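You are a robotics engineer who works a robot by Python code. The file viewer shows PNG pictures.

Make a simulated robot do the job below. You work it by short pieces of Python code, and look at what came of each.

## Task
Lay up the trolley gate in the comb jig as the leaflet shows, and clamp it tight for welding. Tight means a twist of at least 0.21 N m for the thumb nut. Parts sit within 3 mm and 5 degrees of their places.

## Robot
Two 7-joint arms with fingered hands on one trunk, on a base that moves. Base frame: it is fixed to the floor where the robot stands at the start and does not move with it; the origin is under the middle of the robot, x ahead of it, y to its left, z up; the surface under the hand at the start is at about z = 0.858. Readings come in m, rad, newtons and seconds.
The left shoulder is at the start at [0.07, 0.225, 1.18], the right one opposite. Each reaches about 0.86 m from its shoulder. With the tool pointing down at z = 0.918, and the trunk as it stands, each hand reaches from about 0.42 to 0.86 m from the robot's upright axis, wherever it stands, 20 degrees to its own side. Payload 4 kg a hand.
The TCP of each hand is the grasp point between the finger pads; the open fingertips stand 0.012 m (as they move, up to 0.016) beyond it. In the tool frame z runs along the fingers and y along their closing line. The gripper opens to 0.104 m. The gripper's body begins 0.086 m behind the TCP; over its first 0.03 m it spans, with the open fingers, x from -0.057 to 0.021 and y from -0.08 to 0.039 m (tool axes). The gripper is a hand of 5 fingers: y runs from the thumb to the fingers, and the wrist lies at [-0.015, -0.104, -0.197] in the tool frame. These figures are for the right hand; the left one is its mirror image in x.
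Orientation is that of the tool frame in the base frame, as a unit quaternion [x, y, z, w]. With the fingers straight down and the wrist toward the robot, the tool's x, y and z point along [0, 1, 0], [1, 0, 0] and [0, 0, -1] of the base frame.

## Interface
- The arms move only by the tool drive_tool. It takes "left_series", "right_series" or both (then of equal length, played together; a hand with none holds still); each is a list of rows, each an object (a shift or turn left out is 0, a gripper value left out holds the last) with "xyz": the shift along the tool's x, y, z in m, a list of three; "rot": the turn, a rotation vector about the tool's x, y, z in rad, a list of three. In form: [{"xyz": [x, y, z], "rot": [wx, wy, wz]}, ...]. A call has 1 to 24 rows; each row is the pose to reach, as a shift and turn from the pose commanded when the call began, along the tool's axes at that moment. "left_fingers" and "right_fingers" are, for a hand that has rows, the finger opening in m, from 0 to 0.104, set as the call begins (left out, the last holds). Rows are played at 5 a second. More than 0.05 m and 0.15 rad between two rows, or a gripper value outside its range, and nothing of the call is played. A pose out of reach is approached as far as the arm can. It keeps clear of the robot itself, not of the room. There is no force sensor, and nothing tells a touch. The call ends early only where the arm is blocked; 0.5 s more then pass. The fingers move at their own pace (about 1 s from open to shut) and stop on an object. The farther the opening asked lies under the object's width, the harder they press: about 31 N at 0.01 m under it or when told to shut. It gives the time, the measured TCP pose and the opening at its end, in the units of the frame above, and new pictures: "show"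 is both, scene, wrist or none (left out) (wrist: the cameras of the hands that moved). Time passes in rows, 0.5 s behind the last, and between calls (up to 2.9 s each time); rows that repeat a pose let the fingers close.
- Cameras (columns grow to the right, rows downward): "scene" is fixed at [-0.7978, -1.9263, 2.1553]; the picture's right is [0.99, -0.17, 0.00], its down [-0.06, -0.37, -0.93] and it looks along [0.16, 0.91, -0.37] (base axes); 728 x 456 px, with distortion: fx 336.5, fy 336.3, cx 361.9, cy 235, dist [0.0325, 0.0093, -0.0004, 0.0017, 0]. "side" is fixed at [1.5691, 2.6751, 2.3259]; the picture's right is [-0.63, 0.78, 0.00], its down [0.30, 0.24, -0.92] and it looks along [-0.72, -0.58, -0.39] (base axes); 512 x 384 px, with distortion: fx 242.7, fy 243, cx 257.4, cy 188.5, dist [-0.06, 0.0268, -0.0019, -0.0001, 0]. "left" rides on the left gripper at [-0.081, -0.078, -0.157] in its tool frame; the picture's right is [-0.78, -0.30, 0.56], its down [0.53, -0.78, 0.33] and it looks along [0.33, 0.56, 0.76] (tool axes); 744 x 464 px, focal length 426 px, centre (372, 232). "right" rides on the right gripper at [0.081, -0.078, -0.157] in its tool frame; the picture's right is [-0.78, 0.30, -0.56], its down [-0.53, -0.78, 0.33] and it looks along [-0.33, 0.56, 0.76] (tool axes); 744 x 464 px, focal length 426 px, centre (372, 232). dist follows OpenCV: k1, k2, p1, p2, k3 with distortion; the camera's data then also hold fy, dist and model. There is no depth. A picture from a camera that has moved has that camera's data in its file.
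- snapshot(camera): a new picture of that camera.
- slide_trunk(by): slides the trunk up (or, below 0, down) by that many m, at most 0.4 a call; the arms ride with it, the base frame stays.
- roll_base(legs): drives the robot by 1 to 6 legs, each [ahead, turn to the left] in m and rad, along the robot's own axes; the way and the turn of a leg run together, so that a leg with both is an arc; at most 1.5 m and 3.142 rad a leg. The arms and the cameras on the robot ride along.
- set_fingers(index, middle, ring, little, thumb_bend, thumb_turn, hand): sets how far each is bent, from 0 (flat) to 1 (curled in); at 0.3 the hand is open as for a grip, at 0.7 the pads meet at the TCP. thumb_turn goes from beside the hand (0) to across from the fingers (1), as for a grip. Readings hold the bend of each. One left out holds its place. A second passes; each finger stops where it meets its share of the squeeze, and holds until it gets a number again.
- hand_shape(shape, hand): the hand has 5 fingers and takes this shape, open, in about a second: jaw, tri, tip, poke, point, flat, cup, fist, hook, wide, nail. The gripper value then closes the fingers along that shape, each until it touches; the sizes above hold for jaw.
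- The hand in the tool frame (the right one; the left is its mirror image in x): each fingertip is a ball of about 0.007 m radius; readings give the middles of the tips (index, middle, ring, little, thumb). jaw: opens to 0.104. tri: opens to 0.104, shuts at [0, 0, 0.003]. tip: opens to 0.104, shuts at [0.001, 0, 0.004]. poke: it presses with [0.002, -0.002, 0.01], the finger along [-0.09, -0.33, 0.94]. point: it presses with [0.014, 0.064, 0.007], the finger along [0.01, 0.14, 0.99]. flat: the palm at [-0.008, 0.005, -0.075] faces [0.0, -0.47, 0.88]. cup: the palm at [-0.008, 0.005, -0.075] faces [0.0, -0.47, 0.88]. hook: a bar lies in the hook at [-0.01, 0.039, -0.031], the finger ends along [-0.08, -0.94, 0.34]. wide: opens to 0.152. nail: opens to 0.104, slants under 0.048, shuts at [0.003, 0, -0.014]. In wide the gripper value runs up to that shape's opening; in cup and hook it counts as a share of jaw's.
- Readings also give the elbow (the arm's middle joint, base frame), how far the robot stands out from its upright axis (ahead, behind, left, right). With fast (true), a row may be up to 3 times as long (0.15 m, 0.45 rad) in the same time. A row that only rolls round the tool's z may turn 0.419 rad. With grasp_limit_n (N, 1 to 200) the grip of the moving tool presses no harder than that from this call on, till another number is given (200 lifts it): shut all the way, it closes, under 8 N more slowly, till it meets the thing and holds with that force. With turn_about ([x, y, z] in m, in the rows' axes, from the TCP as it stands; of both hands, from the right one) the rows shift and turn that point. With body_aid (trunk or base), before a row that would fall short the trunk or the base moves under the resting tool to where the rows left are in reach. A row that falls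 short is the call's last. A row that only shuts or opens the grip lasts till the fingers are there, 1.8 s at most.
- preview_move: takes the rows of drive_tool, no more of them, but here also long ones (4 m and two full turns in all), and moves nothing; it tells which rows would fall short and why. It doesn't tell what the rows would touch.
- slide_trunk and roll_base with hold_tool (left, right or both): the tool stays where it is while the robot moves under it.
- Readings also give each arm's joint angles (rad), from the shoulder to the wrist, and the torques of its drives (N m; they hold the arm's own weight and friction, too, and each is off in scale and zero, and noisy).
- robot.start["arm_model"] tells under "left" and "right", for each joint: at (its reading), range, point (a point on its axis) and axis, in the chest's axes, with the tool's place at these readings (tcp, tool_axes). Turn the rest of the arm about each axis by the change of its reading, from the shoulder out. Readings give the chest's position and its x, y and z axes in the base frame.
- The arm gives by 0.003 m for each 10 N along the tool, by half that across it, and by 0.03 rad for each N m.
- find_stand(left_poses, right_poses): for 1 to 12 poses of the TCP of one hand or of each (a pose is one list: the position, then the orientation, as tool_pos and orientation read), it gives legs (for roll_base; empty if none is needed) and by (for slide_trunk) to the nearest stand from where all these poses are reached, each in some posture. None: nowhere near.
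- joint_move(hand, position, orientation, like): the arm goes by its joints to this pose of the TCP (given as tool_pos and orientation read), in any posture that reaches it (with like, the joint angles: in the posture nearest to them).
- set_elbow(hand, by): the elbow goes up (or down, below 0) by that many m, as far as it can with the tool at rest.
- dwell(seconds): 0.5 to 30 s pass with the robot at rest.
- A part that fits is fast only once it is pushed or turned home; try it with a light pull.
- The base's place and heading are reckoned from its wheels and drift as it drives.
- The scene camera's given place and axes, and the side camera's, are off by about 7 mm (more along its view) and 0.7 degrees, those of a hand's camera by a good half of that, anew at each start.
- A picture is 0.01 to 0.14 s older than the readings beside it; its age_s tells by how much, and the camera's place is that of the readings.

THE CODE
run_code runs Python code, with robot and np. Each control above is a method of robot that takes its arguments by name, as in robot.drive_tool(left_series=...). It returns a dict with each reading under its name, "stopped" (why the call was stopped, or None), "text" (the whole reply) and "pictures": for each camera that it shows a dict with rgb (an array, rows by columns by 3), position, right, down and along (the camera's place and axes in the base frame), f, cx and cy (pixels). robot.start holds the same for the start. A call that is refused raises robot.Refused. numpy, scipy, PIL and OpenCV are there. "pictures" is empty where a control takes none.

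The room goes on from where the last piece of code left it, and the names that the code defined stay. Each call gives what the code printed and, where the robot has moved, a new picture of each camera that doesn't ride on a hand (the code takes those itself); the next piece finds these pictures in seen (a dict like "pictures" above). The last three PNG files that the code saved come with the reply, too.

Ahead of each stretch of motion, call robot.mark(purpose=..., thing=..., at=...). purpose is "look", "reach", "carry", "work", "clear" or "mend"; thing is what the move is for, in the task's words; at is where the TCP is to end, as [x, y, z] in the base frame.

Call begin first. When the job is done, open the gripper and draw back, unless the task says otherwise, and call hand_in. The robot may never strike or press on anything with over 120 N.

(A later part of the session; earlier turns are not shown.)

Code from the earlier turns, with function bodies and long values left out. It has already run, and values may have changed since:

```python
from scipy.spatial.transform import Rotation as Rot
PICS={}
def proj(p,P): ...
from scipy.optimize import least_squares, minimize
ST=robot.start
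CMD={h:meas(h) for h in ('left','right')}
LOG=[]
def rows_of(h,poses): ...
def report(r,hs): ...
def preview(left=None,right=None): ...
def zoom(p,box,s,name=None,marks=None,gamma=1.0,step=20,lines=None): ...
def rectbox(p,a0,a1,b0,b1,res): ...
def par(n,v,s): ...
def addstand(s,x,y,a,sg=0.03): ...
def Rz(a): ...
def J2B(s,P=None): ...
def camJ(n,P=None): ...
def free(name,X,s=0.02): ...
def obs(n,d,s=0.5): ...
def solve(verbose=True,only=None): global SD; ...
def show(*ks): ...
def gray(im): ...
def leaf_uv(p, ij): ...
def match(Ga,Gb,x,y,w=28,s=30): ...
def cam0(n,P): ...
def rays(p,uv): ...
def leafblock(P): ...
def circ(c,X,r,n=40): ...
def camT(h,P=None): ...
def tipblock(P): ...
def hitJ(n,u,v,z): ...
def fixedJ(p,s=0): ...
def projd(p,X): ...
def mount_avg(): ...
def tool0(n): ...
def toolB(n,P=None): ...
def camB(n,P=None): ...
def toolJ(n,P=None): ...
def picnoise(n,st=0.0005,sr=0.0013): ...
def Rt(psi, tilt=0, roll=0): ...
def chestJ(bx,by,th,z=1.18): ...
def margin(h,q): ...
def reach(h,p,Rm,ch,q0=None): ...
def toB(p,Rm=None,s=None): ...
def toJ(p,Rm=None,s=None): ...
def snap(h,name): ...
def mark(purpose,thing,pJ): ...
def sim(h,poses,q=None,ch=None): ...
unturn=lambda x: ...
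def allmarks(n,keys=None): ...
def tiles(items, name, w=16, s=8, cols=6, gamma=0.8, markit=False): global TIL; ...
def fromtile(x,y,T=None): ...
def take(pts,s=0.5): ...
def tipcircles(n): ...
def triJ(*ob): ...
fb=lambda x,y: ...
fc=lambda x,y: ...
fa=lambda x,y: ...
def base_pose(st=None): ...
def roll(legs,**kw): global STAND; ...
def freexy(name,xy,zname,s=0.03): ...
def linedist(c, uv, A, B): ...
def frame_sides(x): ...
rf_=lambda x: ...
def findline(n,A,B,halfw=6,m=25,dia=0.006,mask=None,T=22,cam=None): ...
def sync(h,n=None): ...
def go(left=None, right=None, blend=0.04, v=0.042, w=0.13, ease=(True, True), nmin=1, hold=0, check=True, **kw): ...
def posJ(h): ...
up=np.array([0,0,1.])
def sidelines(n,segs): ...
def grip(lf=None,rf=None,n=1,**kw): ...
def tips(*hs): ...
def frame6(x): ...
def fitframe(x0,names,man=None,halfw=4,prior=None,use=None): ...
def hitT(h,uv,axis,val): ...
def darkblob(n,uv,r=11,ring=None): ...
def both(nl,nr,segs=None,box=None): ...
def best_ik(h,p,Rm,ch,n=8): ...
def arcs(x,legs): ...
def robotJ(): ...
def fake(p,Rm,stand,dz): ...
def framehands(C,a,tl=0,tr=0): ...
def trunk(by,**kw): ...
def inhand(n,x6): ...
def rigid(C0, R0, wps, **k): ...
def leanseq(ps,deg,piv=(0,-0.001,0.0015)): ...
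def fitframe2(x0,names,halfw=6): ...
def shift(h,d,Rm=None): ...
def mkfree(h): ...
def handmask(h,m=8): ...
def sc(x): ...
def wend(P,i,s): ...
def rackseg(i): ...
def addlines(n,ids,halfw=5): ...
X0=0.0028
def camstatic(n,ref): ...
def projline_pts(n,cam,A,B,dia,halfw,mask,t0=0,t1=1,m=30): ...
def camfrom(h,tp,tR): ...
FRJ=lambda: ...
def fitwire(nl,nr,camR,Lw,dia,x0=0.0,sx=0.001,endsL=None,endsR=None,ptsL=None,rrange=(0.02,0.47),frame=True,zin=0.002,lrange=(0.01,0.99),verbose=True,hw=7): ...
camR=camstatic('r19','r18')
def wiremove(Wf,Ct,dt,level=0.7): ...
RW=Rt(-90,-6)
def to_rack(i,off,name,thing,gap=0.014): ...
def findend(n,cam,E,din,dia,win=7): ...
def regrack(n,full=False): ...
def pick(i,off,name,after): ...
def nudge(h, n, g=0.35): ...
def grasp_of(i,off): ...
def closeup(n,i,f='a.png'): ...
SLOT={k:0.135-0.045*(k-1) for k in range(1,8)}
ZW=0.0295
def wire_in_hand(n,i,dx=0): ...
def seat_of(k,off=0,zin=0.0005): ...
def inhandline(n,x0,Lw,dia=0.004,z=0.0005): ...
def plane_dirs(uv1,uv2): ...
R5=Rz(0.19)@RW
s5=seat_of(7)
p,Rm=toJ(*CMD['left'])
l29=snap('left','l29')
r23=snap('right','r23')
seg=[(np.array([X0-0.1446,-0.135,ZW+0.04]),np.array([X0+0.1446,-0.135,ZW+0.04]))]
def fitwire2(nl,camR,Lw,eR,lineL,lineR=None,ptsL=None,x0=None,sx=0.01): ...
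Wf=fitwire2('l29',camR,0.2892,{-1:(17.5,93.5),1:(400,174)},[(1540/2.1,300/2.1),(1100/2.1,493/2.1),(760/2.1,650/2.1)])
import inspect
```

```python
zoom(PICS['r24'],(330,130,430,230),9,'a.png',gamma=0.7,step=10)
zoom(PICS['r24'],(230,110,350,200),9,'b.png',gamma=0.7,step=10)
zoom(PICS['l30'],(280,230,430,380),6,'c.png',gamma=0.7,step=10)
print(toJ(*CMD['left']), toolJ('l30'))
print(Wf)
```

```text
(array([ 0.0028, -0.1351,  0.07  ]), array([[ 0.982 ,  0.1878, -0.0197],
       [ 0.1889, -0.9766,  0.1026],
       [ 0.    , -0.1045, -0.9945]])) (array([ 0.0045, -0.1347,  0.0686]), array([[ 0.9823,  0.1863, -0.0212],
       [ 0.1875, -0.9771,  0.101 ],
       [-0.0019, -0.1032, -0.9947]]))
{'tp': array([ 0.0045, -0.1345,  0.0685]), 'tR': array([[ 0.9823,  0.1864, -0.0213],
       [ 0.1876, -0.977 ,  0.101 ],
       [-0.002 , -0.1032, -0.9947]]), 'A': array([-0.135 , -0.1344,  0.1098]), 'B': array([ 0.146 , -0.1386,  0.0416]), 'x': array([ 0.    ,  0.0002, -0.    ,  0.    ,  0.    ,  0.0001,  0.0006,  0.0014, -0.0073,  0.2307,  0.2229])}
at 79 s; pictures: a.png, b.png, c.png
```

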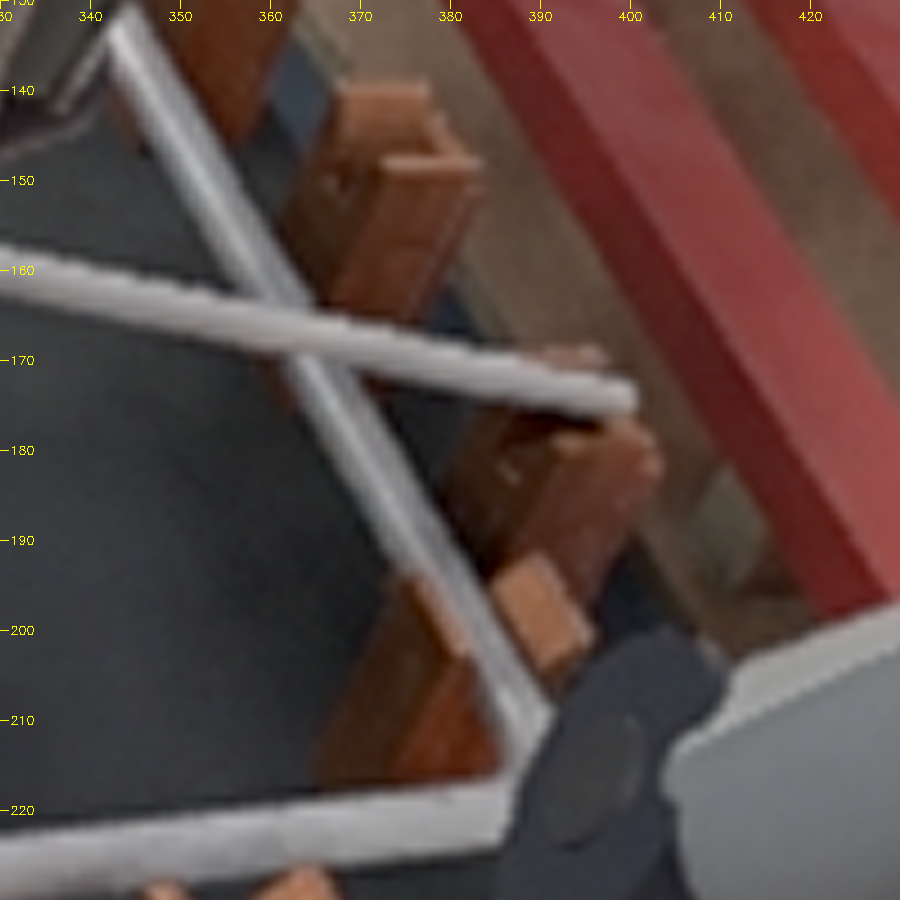

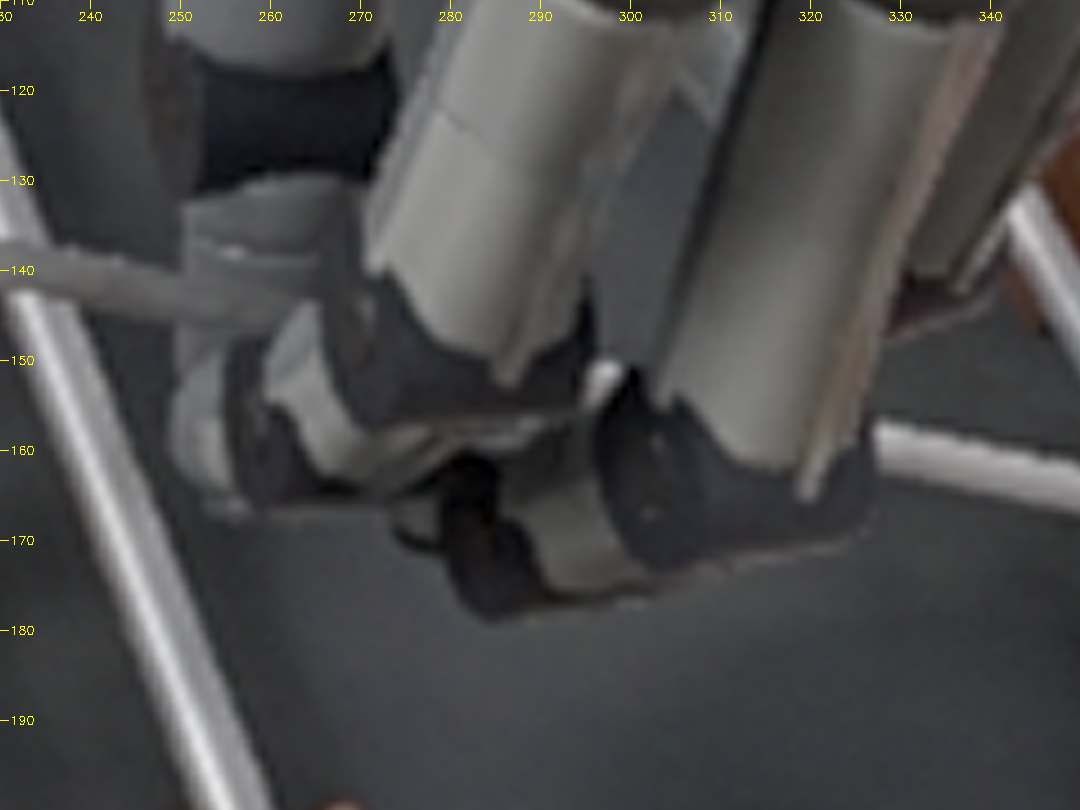

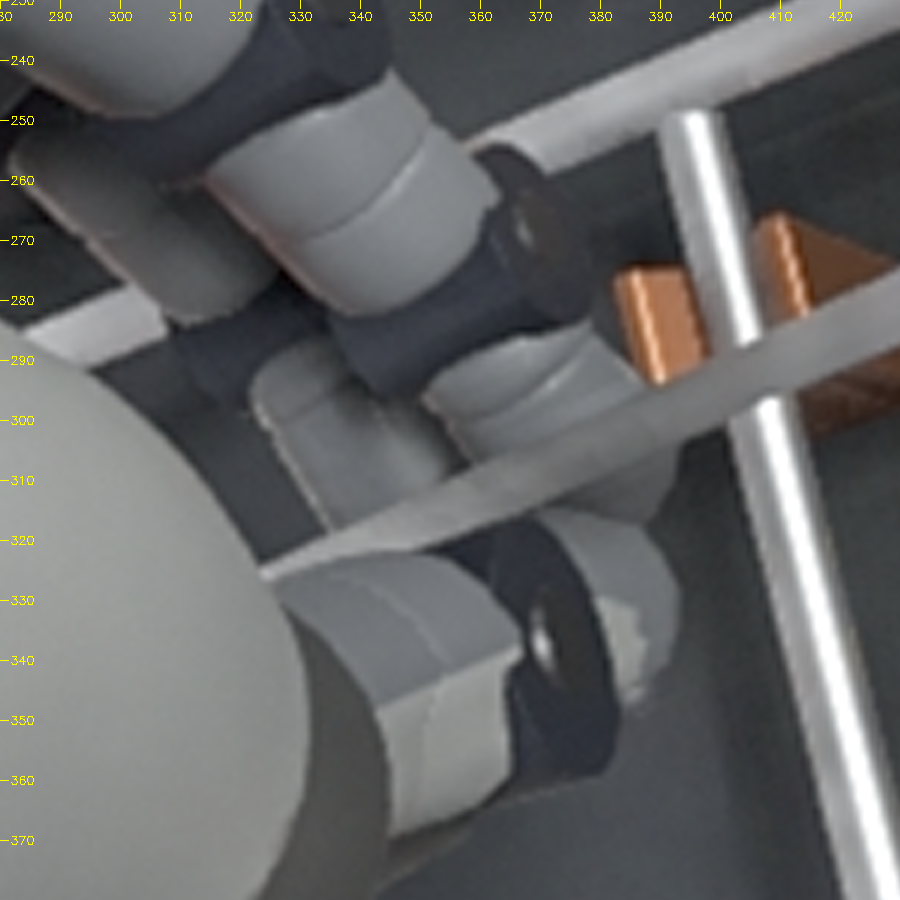

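```python
tgt=np.array([0.0028,-0.1351,0.070])
mark('carry','long wire',tgt)
go(left=[(tgt,RW)],nmin=5,lf=0,grasp_limit_n=5,check=False)
tips('left')
snap('left','l31'); snap('right','r25')
zoom(PICS['l31'],(200,0,744,464),2,'a.png',gamma=0.8,step=50)
zoom(PICS['r25'],(0,0,460,300),3,'b.png',gamma=0.8,step=20)
```

```text
left t 80.5 pos [ 0.6092 -0.0572  0.9354] err mm [ 0.7  0.5 -1.1] rot err [0.    0.001 0.004] gap 0.0 q [1.276, -0.087, -1.672, 0.99, 1.676, -0.885, -0.625] stopped None
left 0.0 [[-8.8, 4.8, 4.1], [9.2, 4.5, 4.5], [-0.2, -2.8, 2.6]] [0.7, 0.7, 1.0, 1.0, 0.7, 1.0]
at 80 s; pictures: scene, side, a.png, b.png
```

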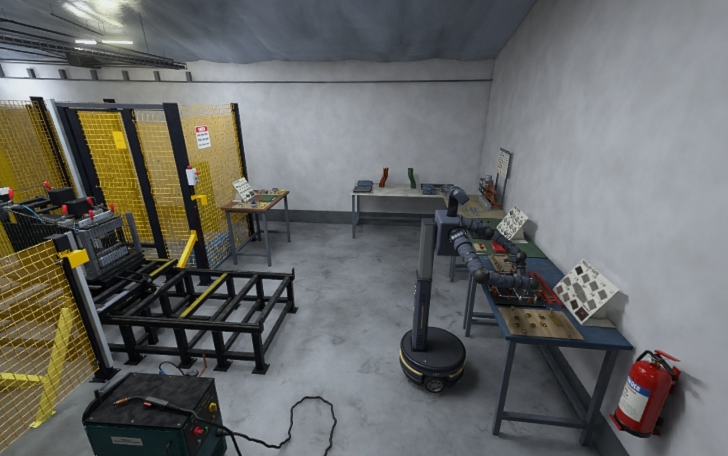

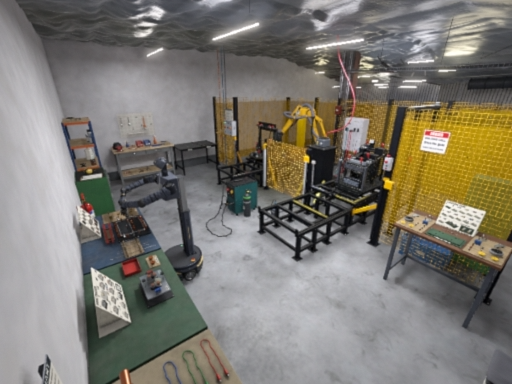

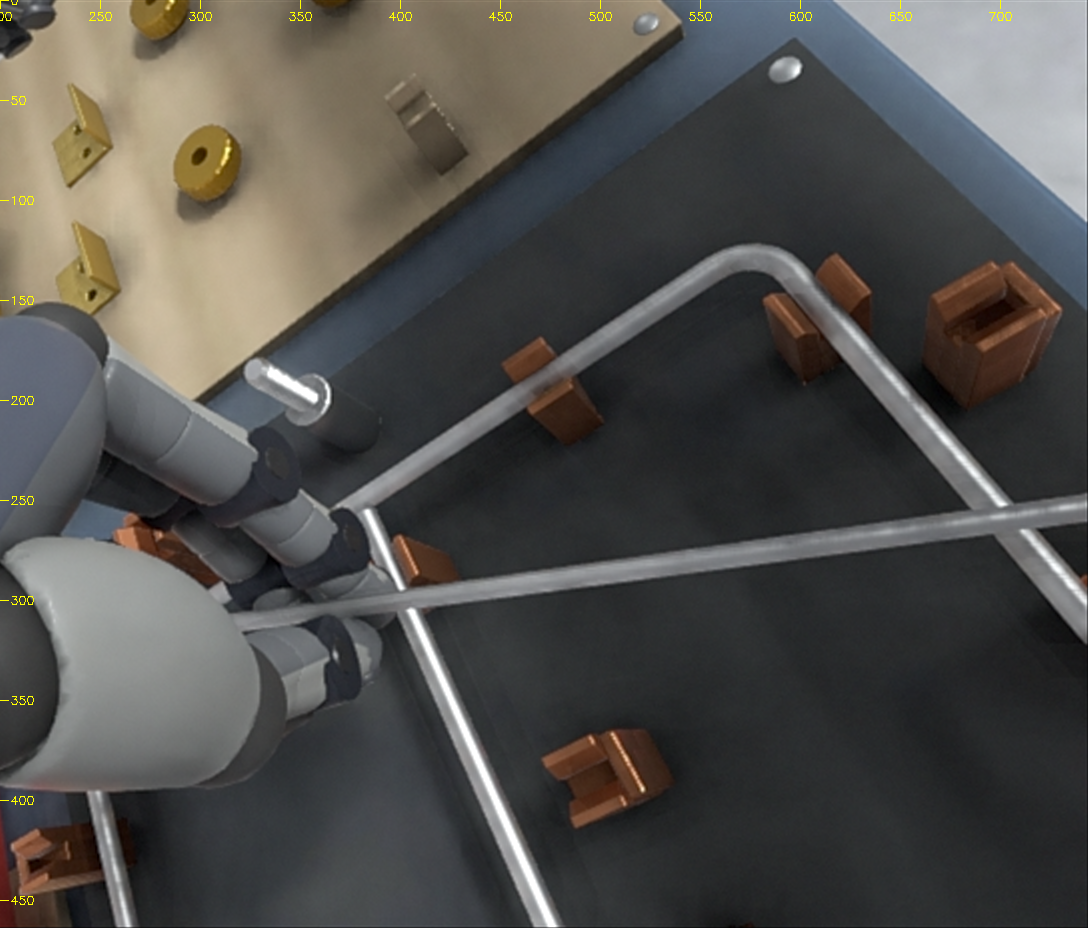

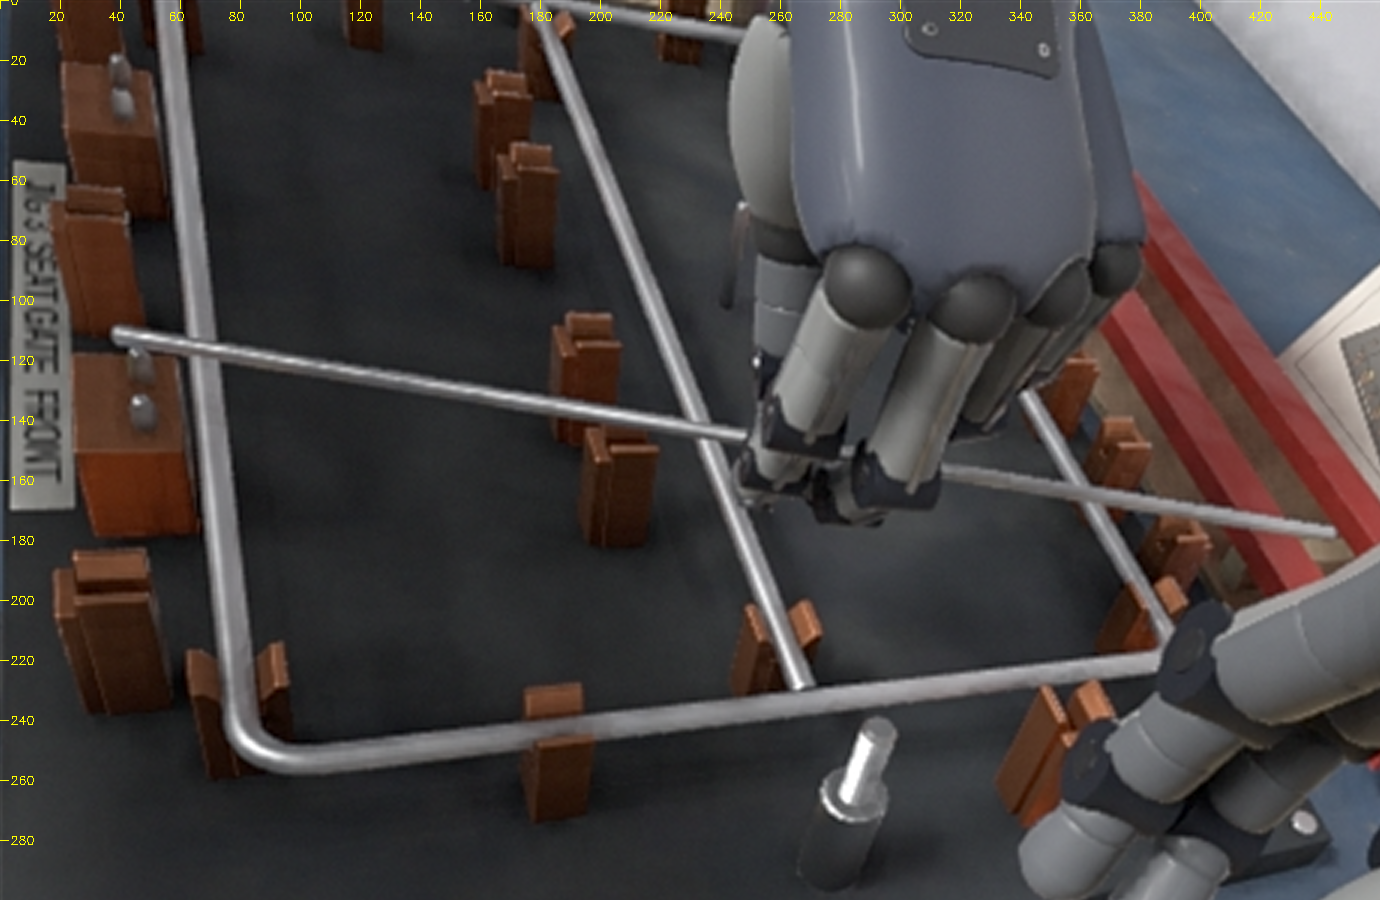

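```python
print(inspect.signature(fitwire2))
zoom(PICS['r25'],(25,95,65,135),12,'a.png',gamma=0.8,step=10)
zoom(PICS['r25'],(420,160,460,200),12,'b.png',gamma=0.8,step=10)
def linepts(n,p0,p1,hw=7,m=12):
    # centre points of a bright line between two rough pixel points
    g=np.asarray(PICS[n]['rgb']).astype(np.float32).mean(2)
    p0=np.array(p0,float);p1=np.array(p1,float); d=(p1-p0)/np.linalg.norm(p1-p0); nn=np.array([-d[1],d[0]]); out=[]
    from scipy.ndimage import map_coordinates
    s=np.arange(-hw,hw+0.01,0.25)
    for t in np.linspace(0,1,m):
        c=p0+t*(p1-p0); pr=0
        for a in (-1,0,1):
            q=c+a*d+s[:,None]*nn; pr=pr+map_coordinates(g,[q[:,1],q[:,0]],order=1)/3
        gr=np.gradient(pr); i0=np.argmax(gr[:len(s)//2+2]); i1=len(s)//2-2+np.argmin(gr[len(s)//2-2:])
        out.append(np.r_[c+nn*(s[i0]+s[i1])/2,s[i1]-s[i0]])
    return np.array(out)
LL=linepts('l31',(440,295),(680,261),hw=12,m=10); print(LL)
Wf=fitwire2('l31',camR,0.2892,{-1:(37.5,110.8),1:(445.5,177.5)},LL[:,:2])
```

```text
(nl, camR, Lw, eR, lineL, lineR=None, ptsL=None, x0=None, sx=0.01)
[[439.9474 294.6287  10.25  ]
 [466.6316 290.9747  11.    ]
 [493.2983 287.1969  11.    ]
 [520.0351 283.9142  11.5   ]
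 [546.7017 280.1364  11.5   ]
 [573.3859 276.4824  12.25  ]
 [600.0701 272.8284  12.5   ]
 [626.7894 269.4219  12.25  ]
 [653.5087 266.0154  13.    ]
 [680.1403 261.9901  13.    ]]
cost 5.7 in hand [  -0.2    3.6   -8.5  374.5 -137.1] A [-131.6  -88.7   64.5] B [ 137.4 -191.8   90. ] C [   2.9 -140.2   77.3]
at 80 s; pictures: a.png, b.png
```

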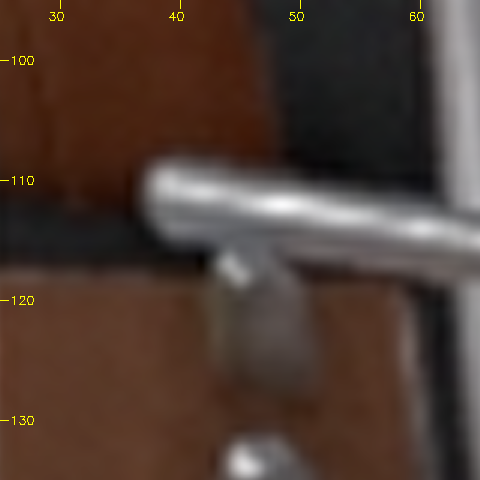

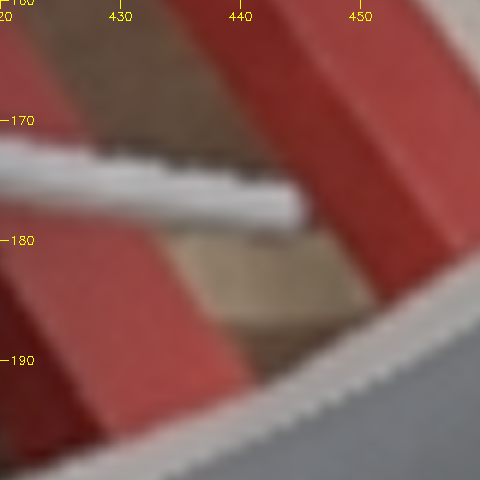

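```python
for r in LOG:
    if 'left_fingertips' in r:
        t=np.array(r['left_fingertips'])*1000
        print(r['t'],r['left_finger_gap'],t[[0,1,4]].round(1).tolist(),'td',((t[0,1]+t[1,1])/2-t[4,1]).round(1),r['left_bend'])
print(ST['text'])
```

```text
1.9 0.1035 [[-6.2, 57.7, 3.0], [11.5, 59.2, 4.0], [0.0, -58.8, 1.9]] td 117.2 [0.3, 0.3, 0.3, 0.3, 0.3, 0.97]
3.3 0.1035 [[-6.2, 57.7, 3.0], [11.5, 59.2, 4.0], [0.0, -58.8, 1.9]] td 117.2 [0.3, 0.3, 0.3, 0.3, 0.3, 0.97]
4.2 0.1021 [[-9.6, 58.1, 2.6], [8.9, 58.9, 4.0], [0.0, -58.8, 1.9]] td 117.3 [0.31, 0.3, 0.93, 0.93, 0.3, 0.97]
5.1 0.1021 [[-9.6, 58.1, 2.6], [8.9, 58.9, 4.0], [0.6, -59.4, 2.4]] td 117.9 [0.31, 0.3, 0.95, 0.96, 0.3, 0.97]
8.4 0.0362 [[-8.7, 24.6, 4.5], [9.5, 24.8, 3.1], [0.6, -24.2, 2.4]] td 48.9 [0.56, 0.57, 0.95, 0.96, 0.55, 1.0]
11.2 0.0362 [[-8.7, 24.6, 4.5], [9.5, 24.8, 3.1], [0.6, -24.2, 2.4]] td 48.9 [0.56, 0.57, 0.95, 0.96, 0.55, 1.0]
12.6 0.0192 [[-9.3, 15.3, 3.7], [8.1, 15.7, 2.8], [0.8, -16.1, 2.0]] td 31.6 [0.64, 0.64, 0.95, 0.96, 0.63, 1.0]
13.9 0.0198 [[-8.4, 16.3, 3.7], [9.0, 17.5, 3.9], [0.6, -18.0, 3.0]] td 34.9 [0.63, 0.62, 0.95, 0.96, 0.62, 1.0]
15.6 0.0014 [[-10.6, 2.8, 1.4], [8.5, 2.4, 0.5], [-1.7, 1.0, -0.7]] td 1.6 [0.71, 0.72, 0.98, 0.99, 0.71, 1.0]
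16.5 0.0 [[-7.6, -0.5, 0.6], [9.5, -8.0, -4.0], [0.2, 7.4, -3.5]] td -11.6 [0.72, 0.76, 1.0, 1.0, 0.77, 1.0]
18.6 0.0068 [[-9.2, 5.6, 3.2], [9.8, -4.7, -5.6], [-0.9, 7.3, -3.7]] td -6.8 [0.71, 0.75, 0.95, 0.96, 0.77, 1.0]
19.8 0.0068 [[-8.6, 6.8, 3.1], [9.8, -4.7, -5.6], [-0.9, 7.3, -3.7]] td -6.2 [0.71, 0.75, 0.95, 0.96, 0.77, 1.0]
20.7 0.0181 [[-5.6, 15.4, 4.1], [11.1, 16.9, 3.4], [-0.5, -16.8, 2.3]] td 33.0 [0.63, 0.63, 0.95, 0.96, 0.63, 1.0]
21.7 0.0131 [[-8.7, 14.5, 4.0], [9.8, 13.4, 3.2], [-0.1, -15.1, 2.8]] td 29.0 [0.64, 0.66, 0.95, 0.96, 0.65, 1.0]
23.8 0.0 [[-9.3, 8.4, 3.7], [8.6, 7.3, 3.8], [-0.2, -8.1, 3.0]] td 16.0 [0.69, 0.7, 1.0, 1.0, 0.7, 1.0]
24.5 0.0 [[-8.7, 4.7, 4.1], [7.4, 6.3, 3.1], [0.2, -2.6, 1.4]] td 8.1 [0.71, 0.7, 1.0, 1.0, 0.72, 1.0]
25.9 0.0147 [[-8.9, 14.9, 3.6], [9.3, 15.1, 3.3], [-0.1, -15.9, 3.5]] td 30.9 [0.63, 0.64, 0.95, 0.96, 0.65, 1.0]
29.3 0.0147 [[-8.9, 14.9, 3.6], [9.3, 15.1, 3.3], [-0.1, -15.9, 3.5]] td 30.9 [0.63, 0.64, 0.95, 0.96, 0.65, 1.0]
30.1 0.0147 [[-8.9, 14.9, 3.6], [9.3, 15.1, 3.3], [-0.1, -15.9, 3.5]] td 30.9 [0.63, 0.64, 0.95, 0.96, 0.65, 1.0]
31.4 0.0012 [[-9.4, 7.6, 3.3], [7.9, 7.9, 4.1], [-0.2, -9.5, 2.2]] td 17.2 [0.69, 0.69, 0.98, 0.99, 0.7, 1.0]
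32.4 0.0016 [[-9.4, 7.6, 3.3], [8.6, 7.6, 4.3], [-0.2, -9.5, 2.2]] td 17.1 [0.69, 0.7, 1.0, 1.0, 0.7, 1.0]
34.3 0.0016 [[-9.4, 7.6, 3.3], [8.6, 7.6, 4.3], [-0.2, -9.5, 2.2]] td 17.1 [0.69, 0.7, 1.0, 1.0, 0.7, 1.0]
41.3 0.0013 [[-9.4, 7.6, 3.3], [8.6, 7.6, 4.3], [-0.2, -9.5, 2.2]] td 17.1 [0.69, 0.69, 1.0, 1.0, 0.7, 1.0]
44.8 0.0002 [[-8.5, 8.5, 4.3], [8.2, 8.6, 4.7], [-0.1, -8.1, 3.6]] td 16.6 [0.67, 0.68, 1.0, 1.0, 0.7, 1.0]
46.4 0.0002 [[-8.5, 8.5, 4.3], [8.2, 8.6, 4.7], [-0.1, -8.1, 3.6]] td 16.6 [0.67, 0.69, 1.0, 1.0, 0.7, 1.0]
47.9 0.0136 [[-9.0, 15.3, 3.7], [9.4, 15.1, 3.7], [0.0, -16.3, 3.1]] td 31.5 [0.63, 0.64, 0.96, 0.97, 0.65, 1.0]
51.7 0.0136 [[-9.0, 15.3, 3.7], [9.8, 14.1, 4.4], [0.0, -16.3, 3.1]] td 31.0 [0.63, 0.64, 0.95, 0.96, 0.65, 1.0]
52.4 0.0139 [[-9.0, 15.3, 3.7], [9.8, 14.1, 4.4], [0.0, -16.3, 3.1]] td 31.0 [0.63, 0.65, 0.95, 0.96, 0.65, 1.0]
53.8 0.0014 [[-8.7, 7.7, 3.5], [8.9, 7.9, 3.2], [0.0, -9.5, 3.1]] td 17.3 [0.68, 0.69, 0.98, 0.98, 0.7, 1.0]
57.7 0.0011 [[-9.4, 7.1, 3.8], [8.9, 7.9, 3.2], [0.0, -9.5, 3.1]] td 17.0 [0.69, 0.69, 1.0, 1.0, 0.7, 1.0]
58.6 0.0011 [[-9.4, 7.1, 3.8], [8.9, 7.9, 3.2], [0.0, -9.5, 3.1]] td 17.0 [0.69, 0.7, 1.0, 1.0, 0.7, 1.0]
60.1 0.0121 [[-9.3, 13.8, 4.4], [8.5, 14.1, 3.6], [0.4, -14.9, 3.1]] td 28.8 [0.64, 0.65, 0.96, 0.97, 0.65, 1.0]
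63.9 0.0121 [[-9.3, 13.8, 4.4], [8.5, 14.1, 3.6], [0.4, -14.9, 3.1]] td 28.8 [0.64, 0.65, 0.95, 0.96, 0.65, 1.0]
64.7 0.0122 [[-9.3, 13.8, 4.4], [8.9, 12.0, 3.5], [0.4, -14.9, 3.1]] td 27.8 [0.64, 0.67, 0.95, 0.96, 0.65, 1.0]
65.6 0.0001 [[-8.0, 5.0, 4.1], [9.4, 6.1, 2.7], [0.0, -5.0, 3.2]] td 10.6 [0.7, 0.7, 0.96, 0.97, 0.71, 1.0]
66.5 0.0097 [[-7.7, 12.8, 4.3], [8.7, 10.8, 2.8], [0.3, -14.2, 2.3]] td 26.0 [0.65, 0.67, 0.95, 0.96, 0.67, 1.0]
67.7 0.0044 [[-6.5, 9.1, 4.3], [8.7, 10.8, 2.8], [0.4, -9.4, 3.4]] td 19.4 [0.68, 0.68, 0.95, 0.96, 0.69, 1.0]
68.8 0.001 [[-5.7, 8.2, 3.8], [9.7, 8.4, 3.5], [0.1, -6.7, 1.9]] td 15.0 [0.68, 0.7, 0.95, 0.96, 0.71, 1.0]
69.6 0.0 [[-6.1, 7.2, 3.2], [9.9, 5.3, 2.0], [0.1, -2.3, 0.7]] td 8.6 [0.7, 0.71, 0.95, 0.96, 0.72, 1.0]
71.5 0.013 [[-8.4, 13.8, 3.9], [8.7, 10.6, 3.2], [-0.1, -15.3, 3.1]] td 27.5 [0.65, 0.67, 0.95, 0.96, 0.65, 1.0]
72.2 0.0131 [[-8.4, 13.8, 3.9], [8.7, 10.6, 3.2], [-0.1, -15.3, 3.1]] td 27.5 [0.65, 0.68, 0.95, 0.96, 0.65, 1.0]
73.5 0.0018 [[-6.9, 7.6, 3.1], [8.9, 8.1, 2.0], [-0.8, -6.9, 4.1]] td 14.8 [0.7, 0.7, 0.95, 0.96, 0.7, 1.0]
74.7 0.0002 [[-6.0, 6.2, 3.5], [8.8, 10.3, 2.9], [0.4, -7.6, 3.3]] td 15.8 [0.71, 0.68, 0.95, 0.96, 0.71, 1.0]
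78.9 0.0 [[-5.2, 3.1, 2.4], [9.7, 8.9, 3.4], [-0.4, -5.7, 4.2]] td 11.7 [0.72, 0.69, 0.95, 0.96, 0.7, 1.0]
80.5 0.0 [[-8.8, 4.8, 4.1], [9.2, 4.5, 4.5], [-0.2, -2.8, 2.6]] td 7.4 [0.7, 0.7, 1.0, 1.0, 0.7, 1.0]
t: 80.5
left_tool_pos: [0.6092, -0.0572, 0.9354]
left_orientation: [0.99, -0.128, 0.006, -0.052]
left_finger_gap: 0.0
left_shape: tri
left_bend: [0.7, 0.7, 1.0, 1.0, 0.7, 1.0]
left_fingertips: [[-0.0088, 0.0048, 0.0041], [0.0092, 0.0045, 0.0045], [0.0249, -0.0076, -0.0624], [0.036, -0.0072, -0.0675], [-0.0002, -0.0028, 0.0026]]
left_joint angles: [1.276, -0.087, -1.672, 0.99, 1.676, -0.885, -0.625]
left_joint torques: [18.96, -3.14, 5.69, 1.33, 0.15, 0.56, 0.1]
left_elbow: [0.5614, 0.3087, 1.2146]
right_tool_pos: [0.5491, -0.2225, 0.992]
right_orientation: [0.441, 0.879, 0.16, -0.083]
right_finger_gap: 0.0171
right_shape: tri
right_bend: [0.65, 0.64, 0.95, 0.96, 0.63, 1.0]
right_fingertips: [[0.0087, 0.0143, 0.0042], [-0.0094, 0.0149, 0.0037], [-0.0257, -0.0074, -0.0554], [-0.0371, -0.0087, -0.0616], [0.0001, -0.0148, 0.0016]]
right_joint angles: [0.545, 1.211, -0.731, 1.497, 2.15, -1.002, -0.942]
right_joint torques: [11.47, 15.77, 7.13, 1.51, 0.88, 0.04, -0.35]
right_elbow: [0.1726, -0.3219, 1.207]
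left joints allow a turn about the tool's z of: [0.349, -1.745]
trunk travel left (down, up): [-0.808, 0.132]
robot x, y, heading: [0.1489, 0.2285, -0.233]
stands out: [0.587, 0.27, 0.308, 0.597]
chest position: [0.1484, 0.2239, 1.3124]
chest axes: [[0.9734, -0.2291, -0.0003], [0.2291, 0.9734, 0.0003], [0.0002, -0.0004, 1.0]]
at 80 s; pictures: none, as the robot has not moved
```

```python
def ballclear(p,Rm,h='left'):
    T=np.array(ST[h+'_fingertips'])[[0,1,4]]; W=p+T@Rm.T
    return (np.hypot(W[:,0]-X0,W[:,2]-0.0245)-0.010)*1000, W
pt,Rt_=wiremove(Wf,np.array([X0,SLOT[7],0.0585]),[1,0,0.10],level=1.0)
print(pt,Rt_,ballclear(pt,Rt_))
mark('carry','long wire',pt)
go(left=[(pt,Rt_)],v=0.012,w=0.09)
snap('left','l32'); snap('right','r26')
zoom(PICS['l32'],(200,0,744,464),2,'a.png',gamma=0.8,step=50)
zoom(PICS['r26'],(0,0,460,300),3,'b.png',gamma=0.8,step=20)
```

```text
move [ -1.6   4.7 -18.9] turn [-0.0357 -0.0049  0.3567]
[ 0.0012 -0.1304  0.0511] [[ 0.9371  0.3482 -0.0255]
 [ 0.3492 -0.9349  0.064 ]
 [-0.0015 -0.0689 -0.9976]] (array([13.6805, 13.3559, 14.3526]), array([[-0.0055, -0.1377,  0.0467],
       [ 0.0113, -0.1311,  0.0463],
       [-0.    , -0.1276,  0.0487]]))
left t 82.0 pos [ 0.6085 -0.053   0.9167] err mm [ 0.3 -0.3 -0.9] rot err [0.001 0.007 0.003] gap 0.0 q [1.229, -0.012, -1.696, 1.162, 1.314, -0.757, -0.021] stopped None
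at 82 s; pictures: scene, side, a.png, b.png
```

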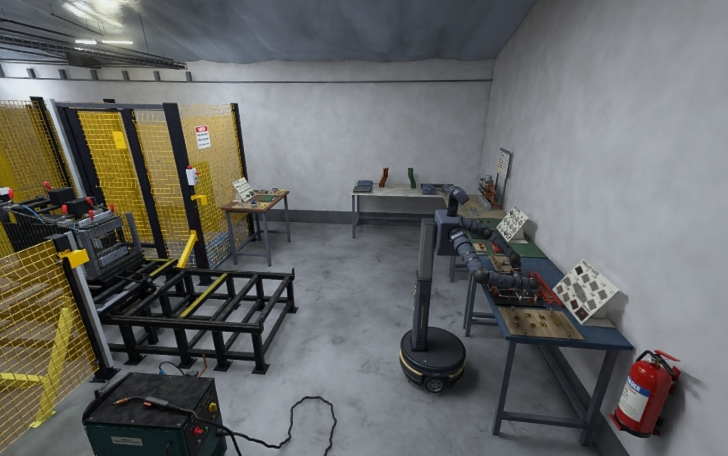

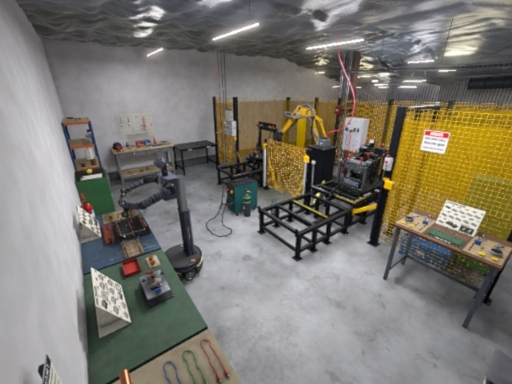

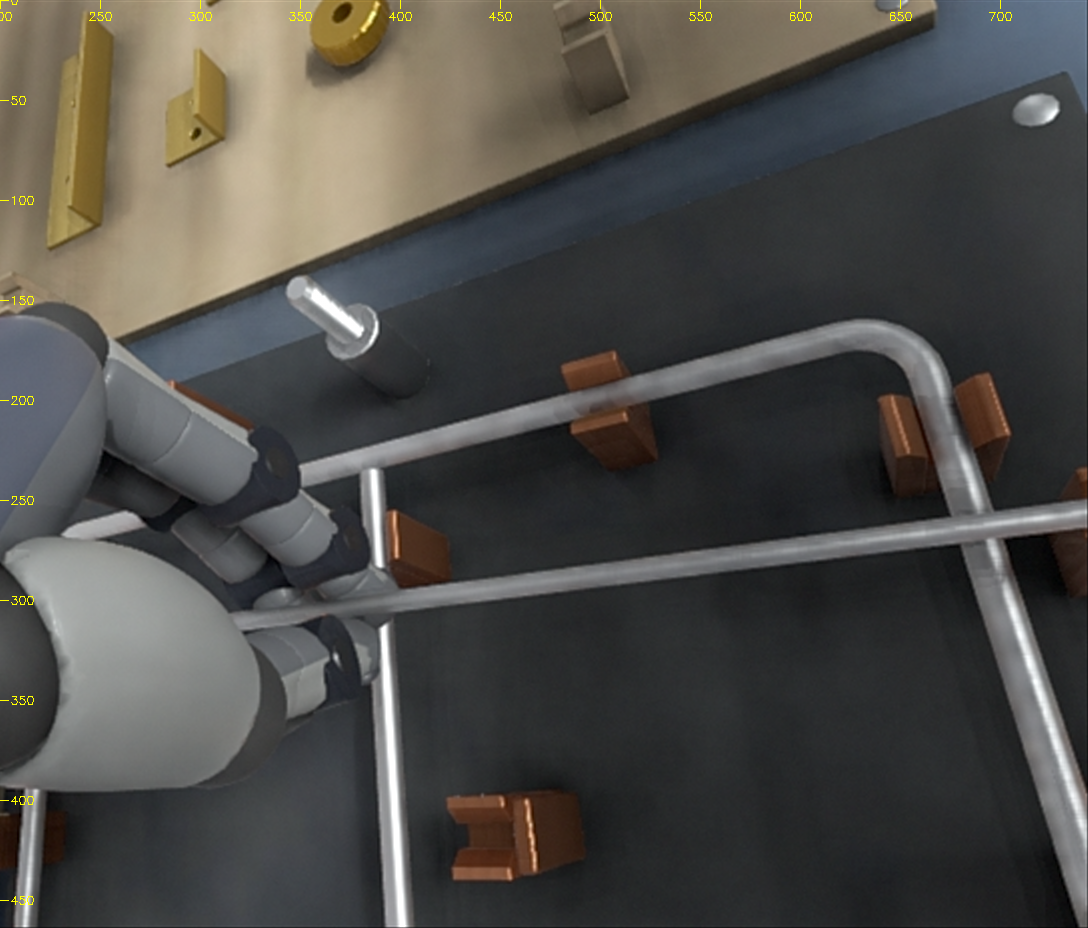

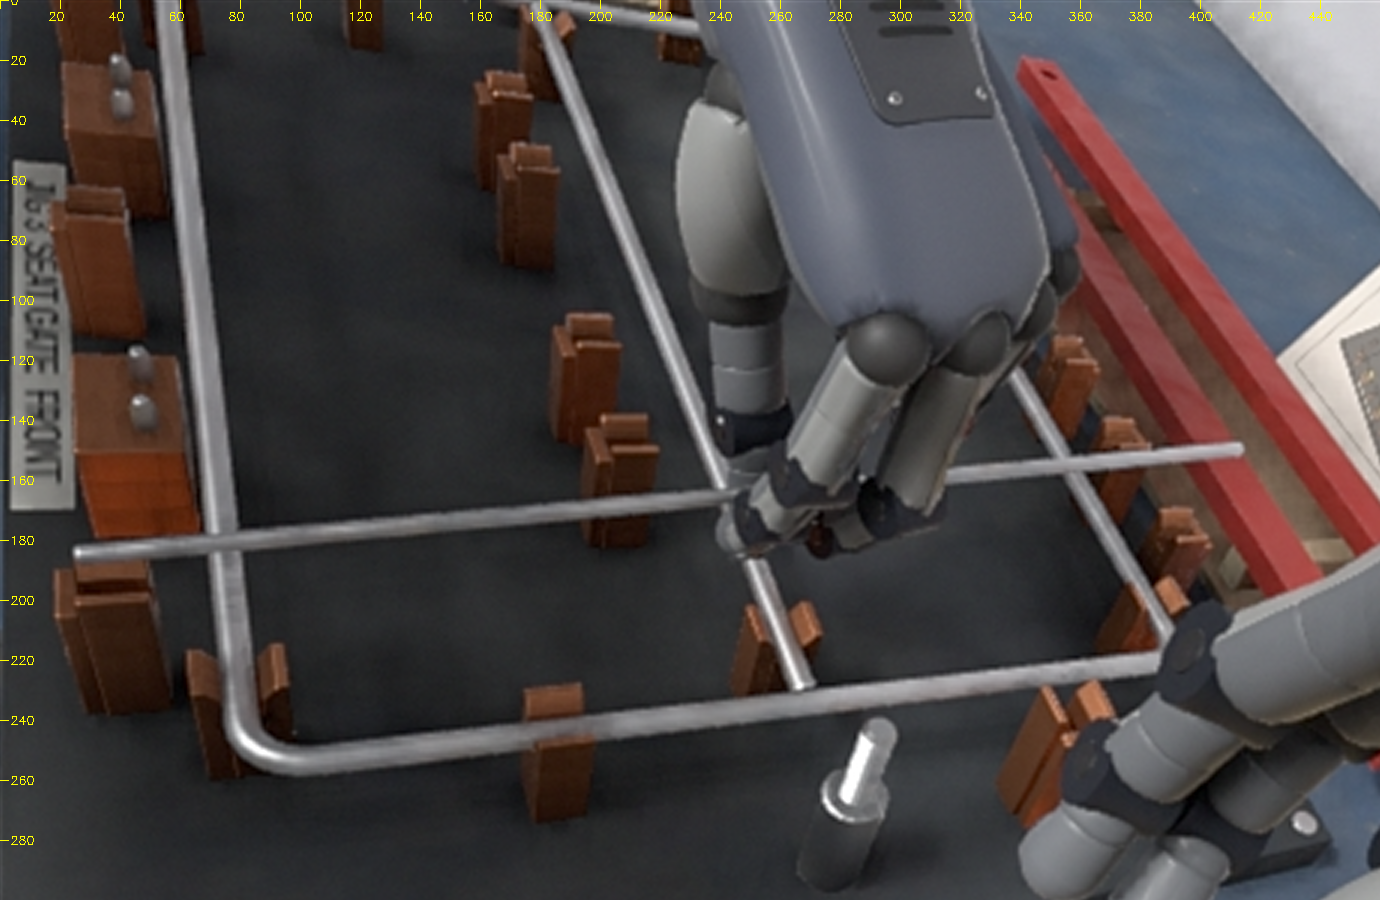

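```python
LL=linepts('l32',(440,295),(660,264.5),hw=12,m=10)
Wf=fitwire2('l32',camR,0.2892,{-1:(24.8,184),1:(414,149.7)},LL[:,:2],ptsL=[((X0,-0.2151,0.0575),(349.3,143.5))])
seat=[np.array([X0-0.1446,SLOT[7],ZW]),np.array([X0+0.1446,SLOT[7],ZW])]
zoom(PICS['r26'],(5,165,95,245),11,'a.png',gamma=0.7,step=10,marks=[proj(camR,Wf['A']),proj(camR,seat[0]),proj(camR,seat[0]+[0,0,0.008])])
zoom(PICS['r26'],(360,130,430,200),12,'b.png',gamma=0.7,step=10,marks=[proj(camR,Wf['B']),proj(camR,seat[1]),proj(camR,seat[1]+[0,0,0.008])])
cl=camfrom('left',Wf['tp'],Wf['tR'])
zoom(PICS['l32'],(300,100,744,400),3,'c.png',gamma=0.7,step=20,lines=[proj(cl,np.array(s)) for s in FRJ()]+[proj(cl,np.array([Wf['A'],Wf['B']]))])
```

```text
cost 5.0 in hand [  -1.5    3.3   -8.5  382.8 -143.7] A [-142.1 -133.5   43.4] B [ 145.6 -137.7   72.4] C [   1.7 -135.6   57.9]
at 82 s; pictures: a.png, b.png, c.png
```

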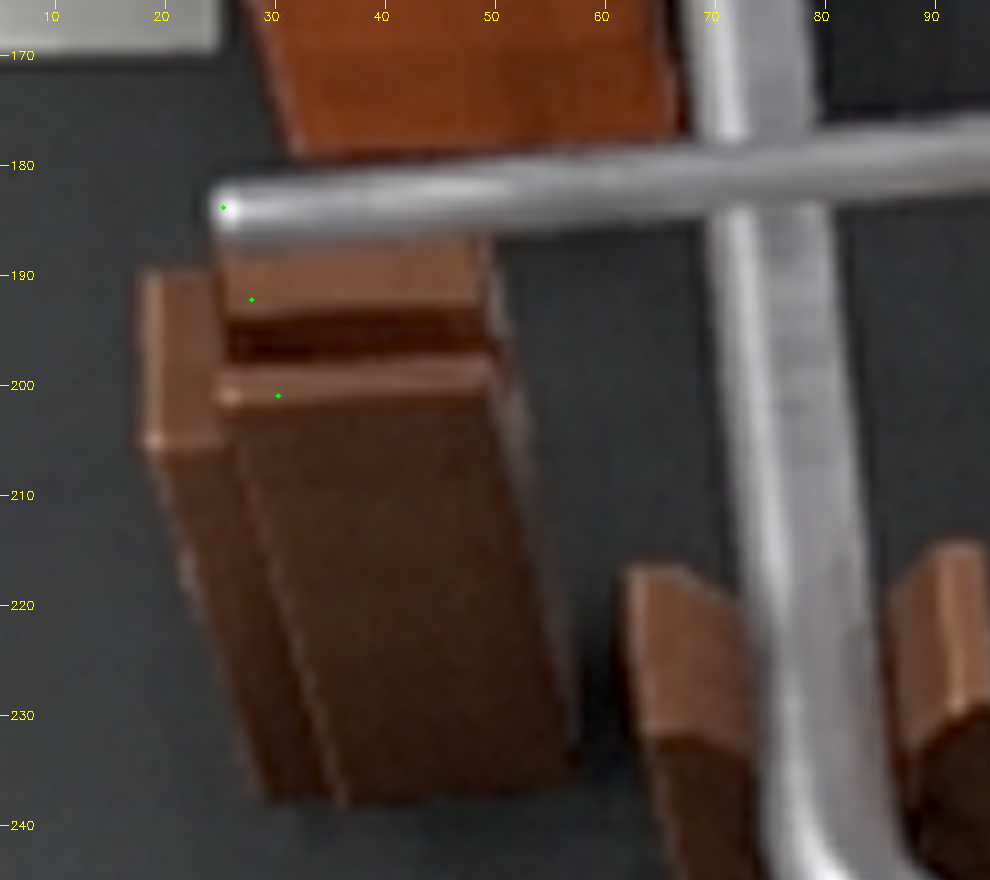

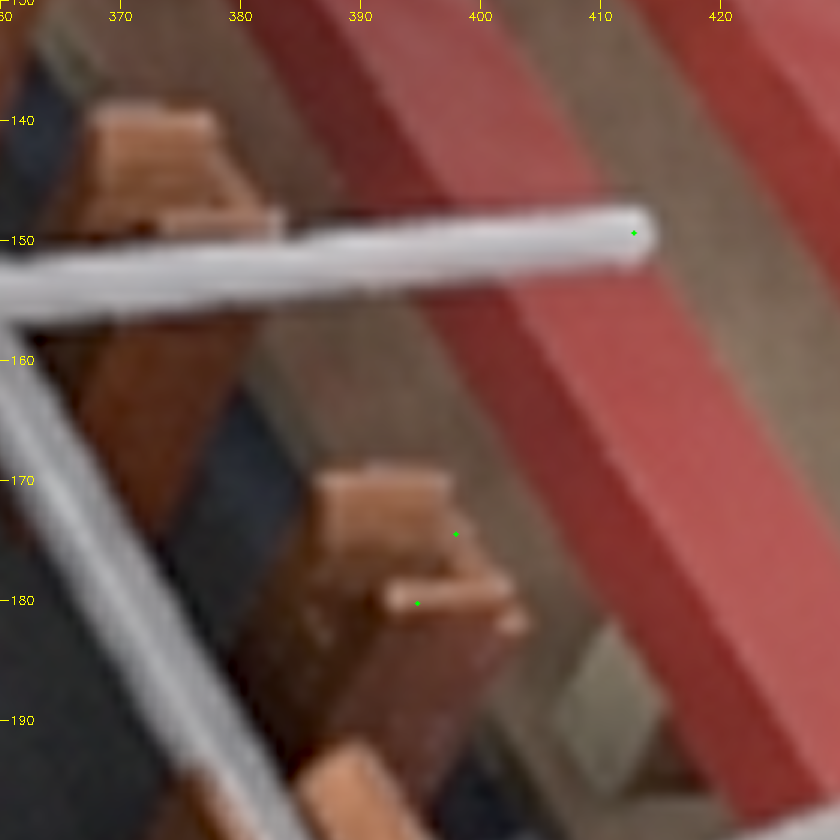

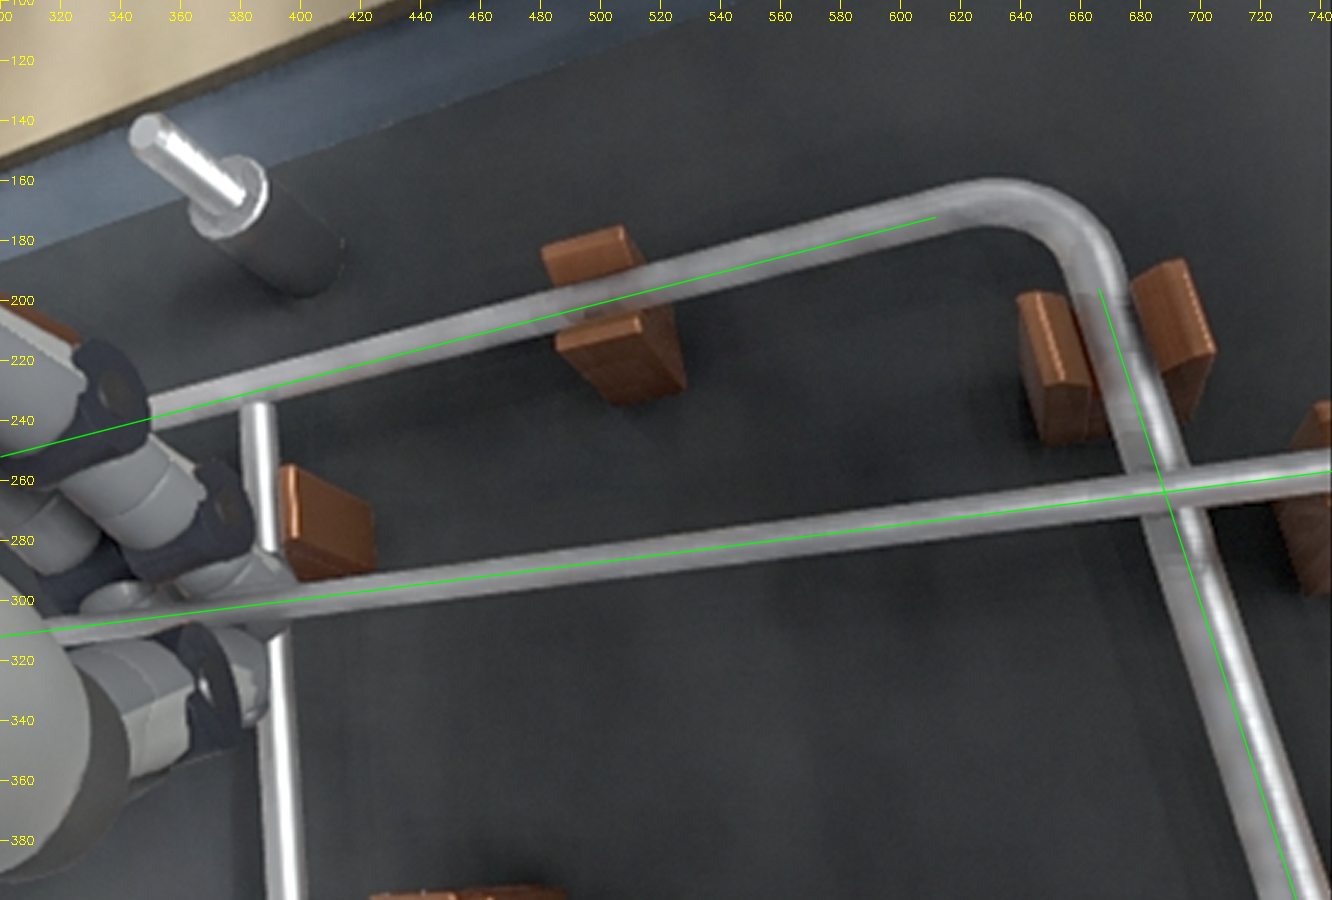

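```python
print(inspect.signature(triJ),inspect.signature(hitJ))
zoom(PICS['r26'],(235,185,285,240),14,'a.png',gamma=0.7,step=10,marks=[proj(camR,np.array([X0+sx*0.0075,y,z])) for sx in(-1,1) for y in (-0.151,-0.163) for z in (0.0325,)])
zoom(PICS['l32'],(370,235,440,305),12,'b.png',gamma=0.7,step=10,marks=[proj(cl,np.array([X0+sx*0.0075,y,z])) for sx in(-1,1) for y in (-0.151,-0.163) for z in (0.0325,)])
```

```text
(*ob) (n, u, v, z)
at 82 s; pictures: a.png, b.png
```

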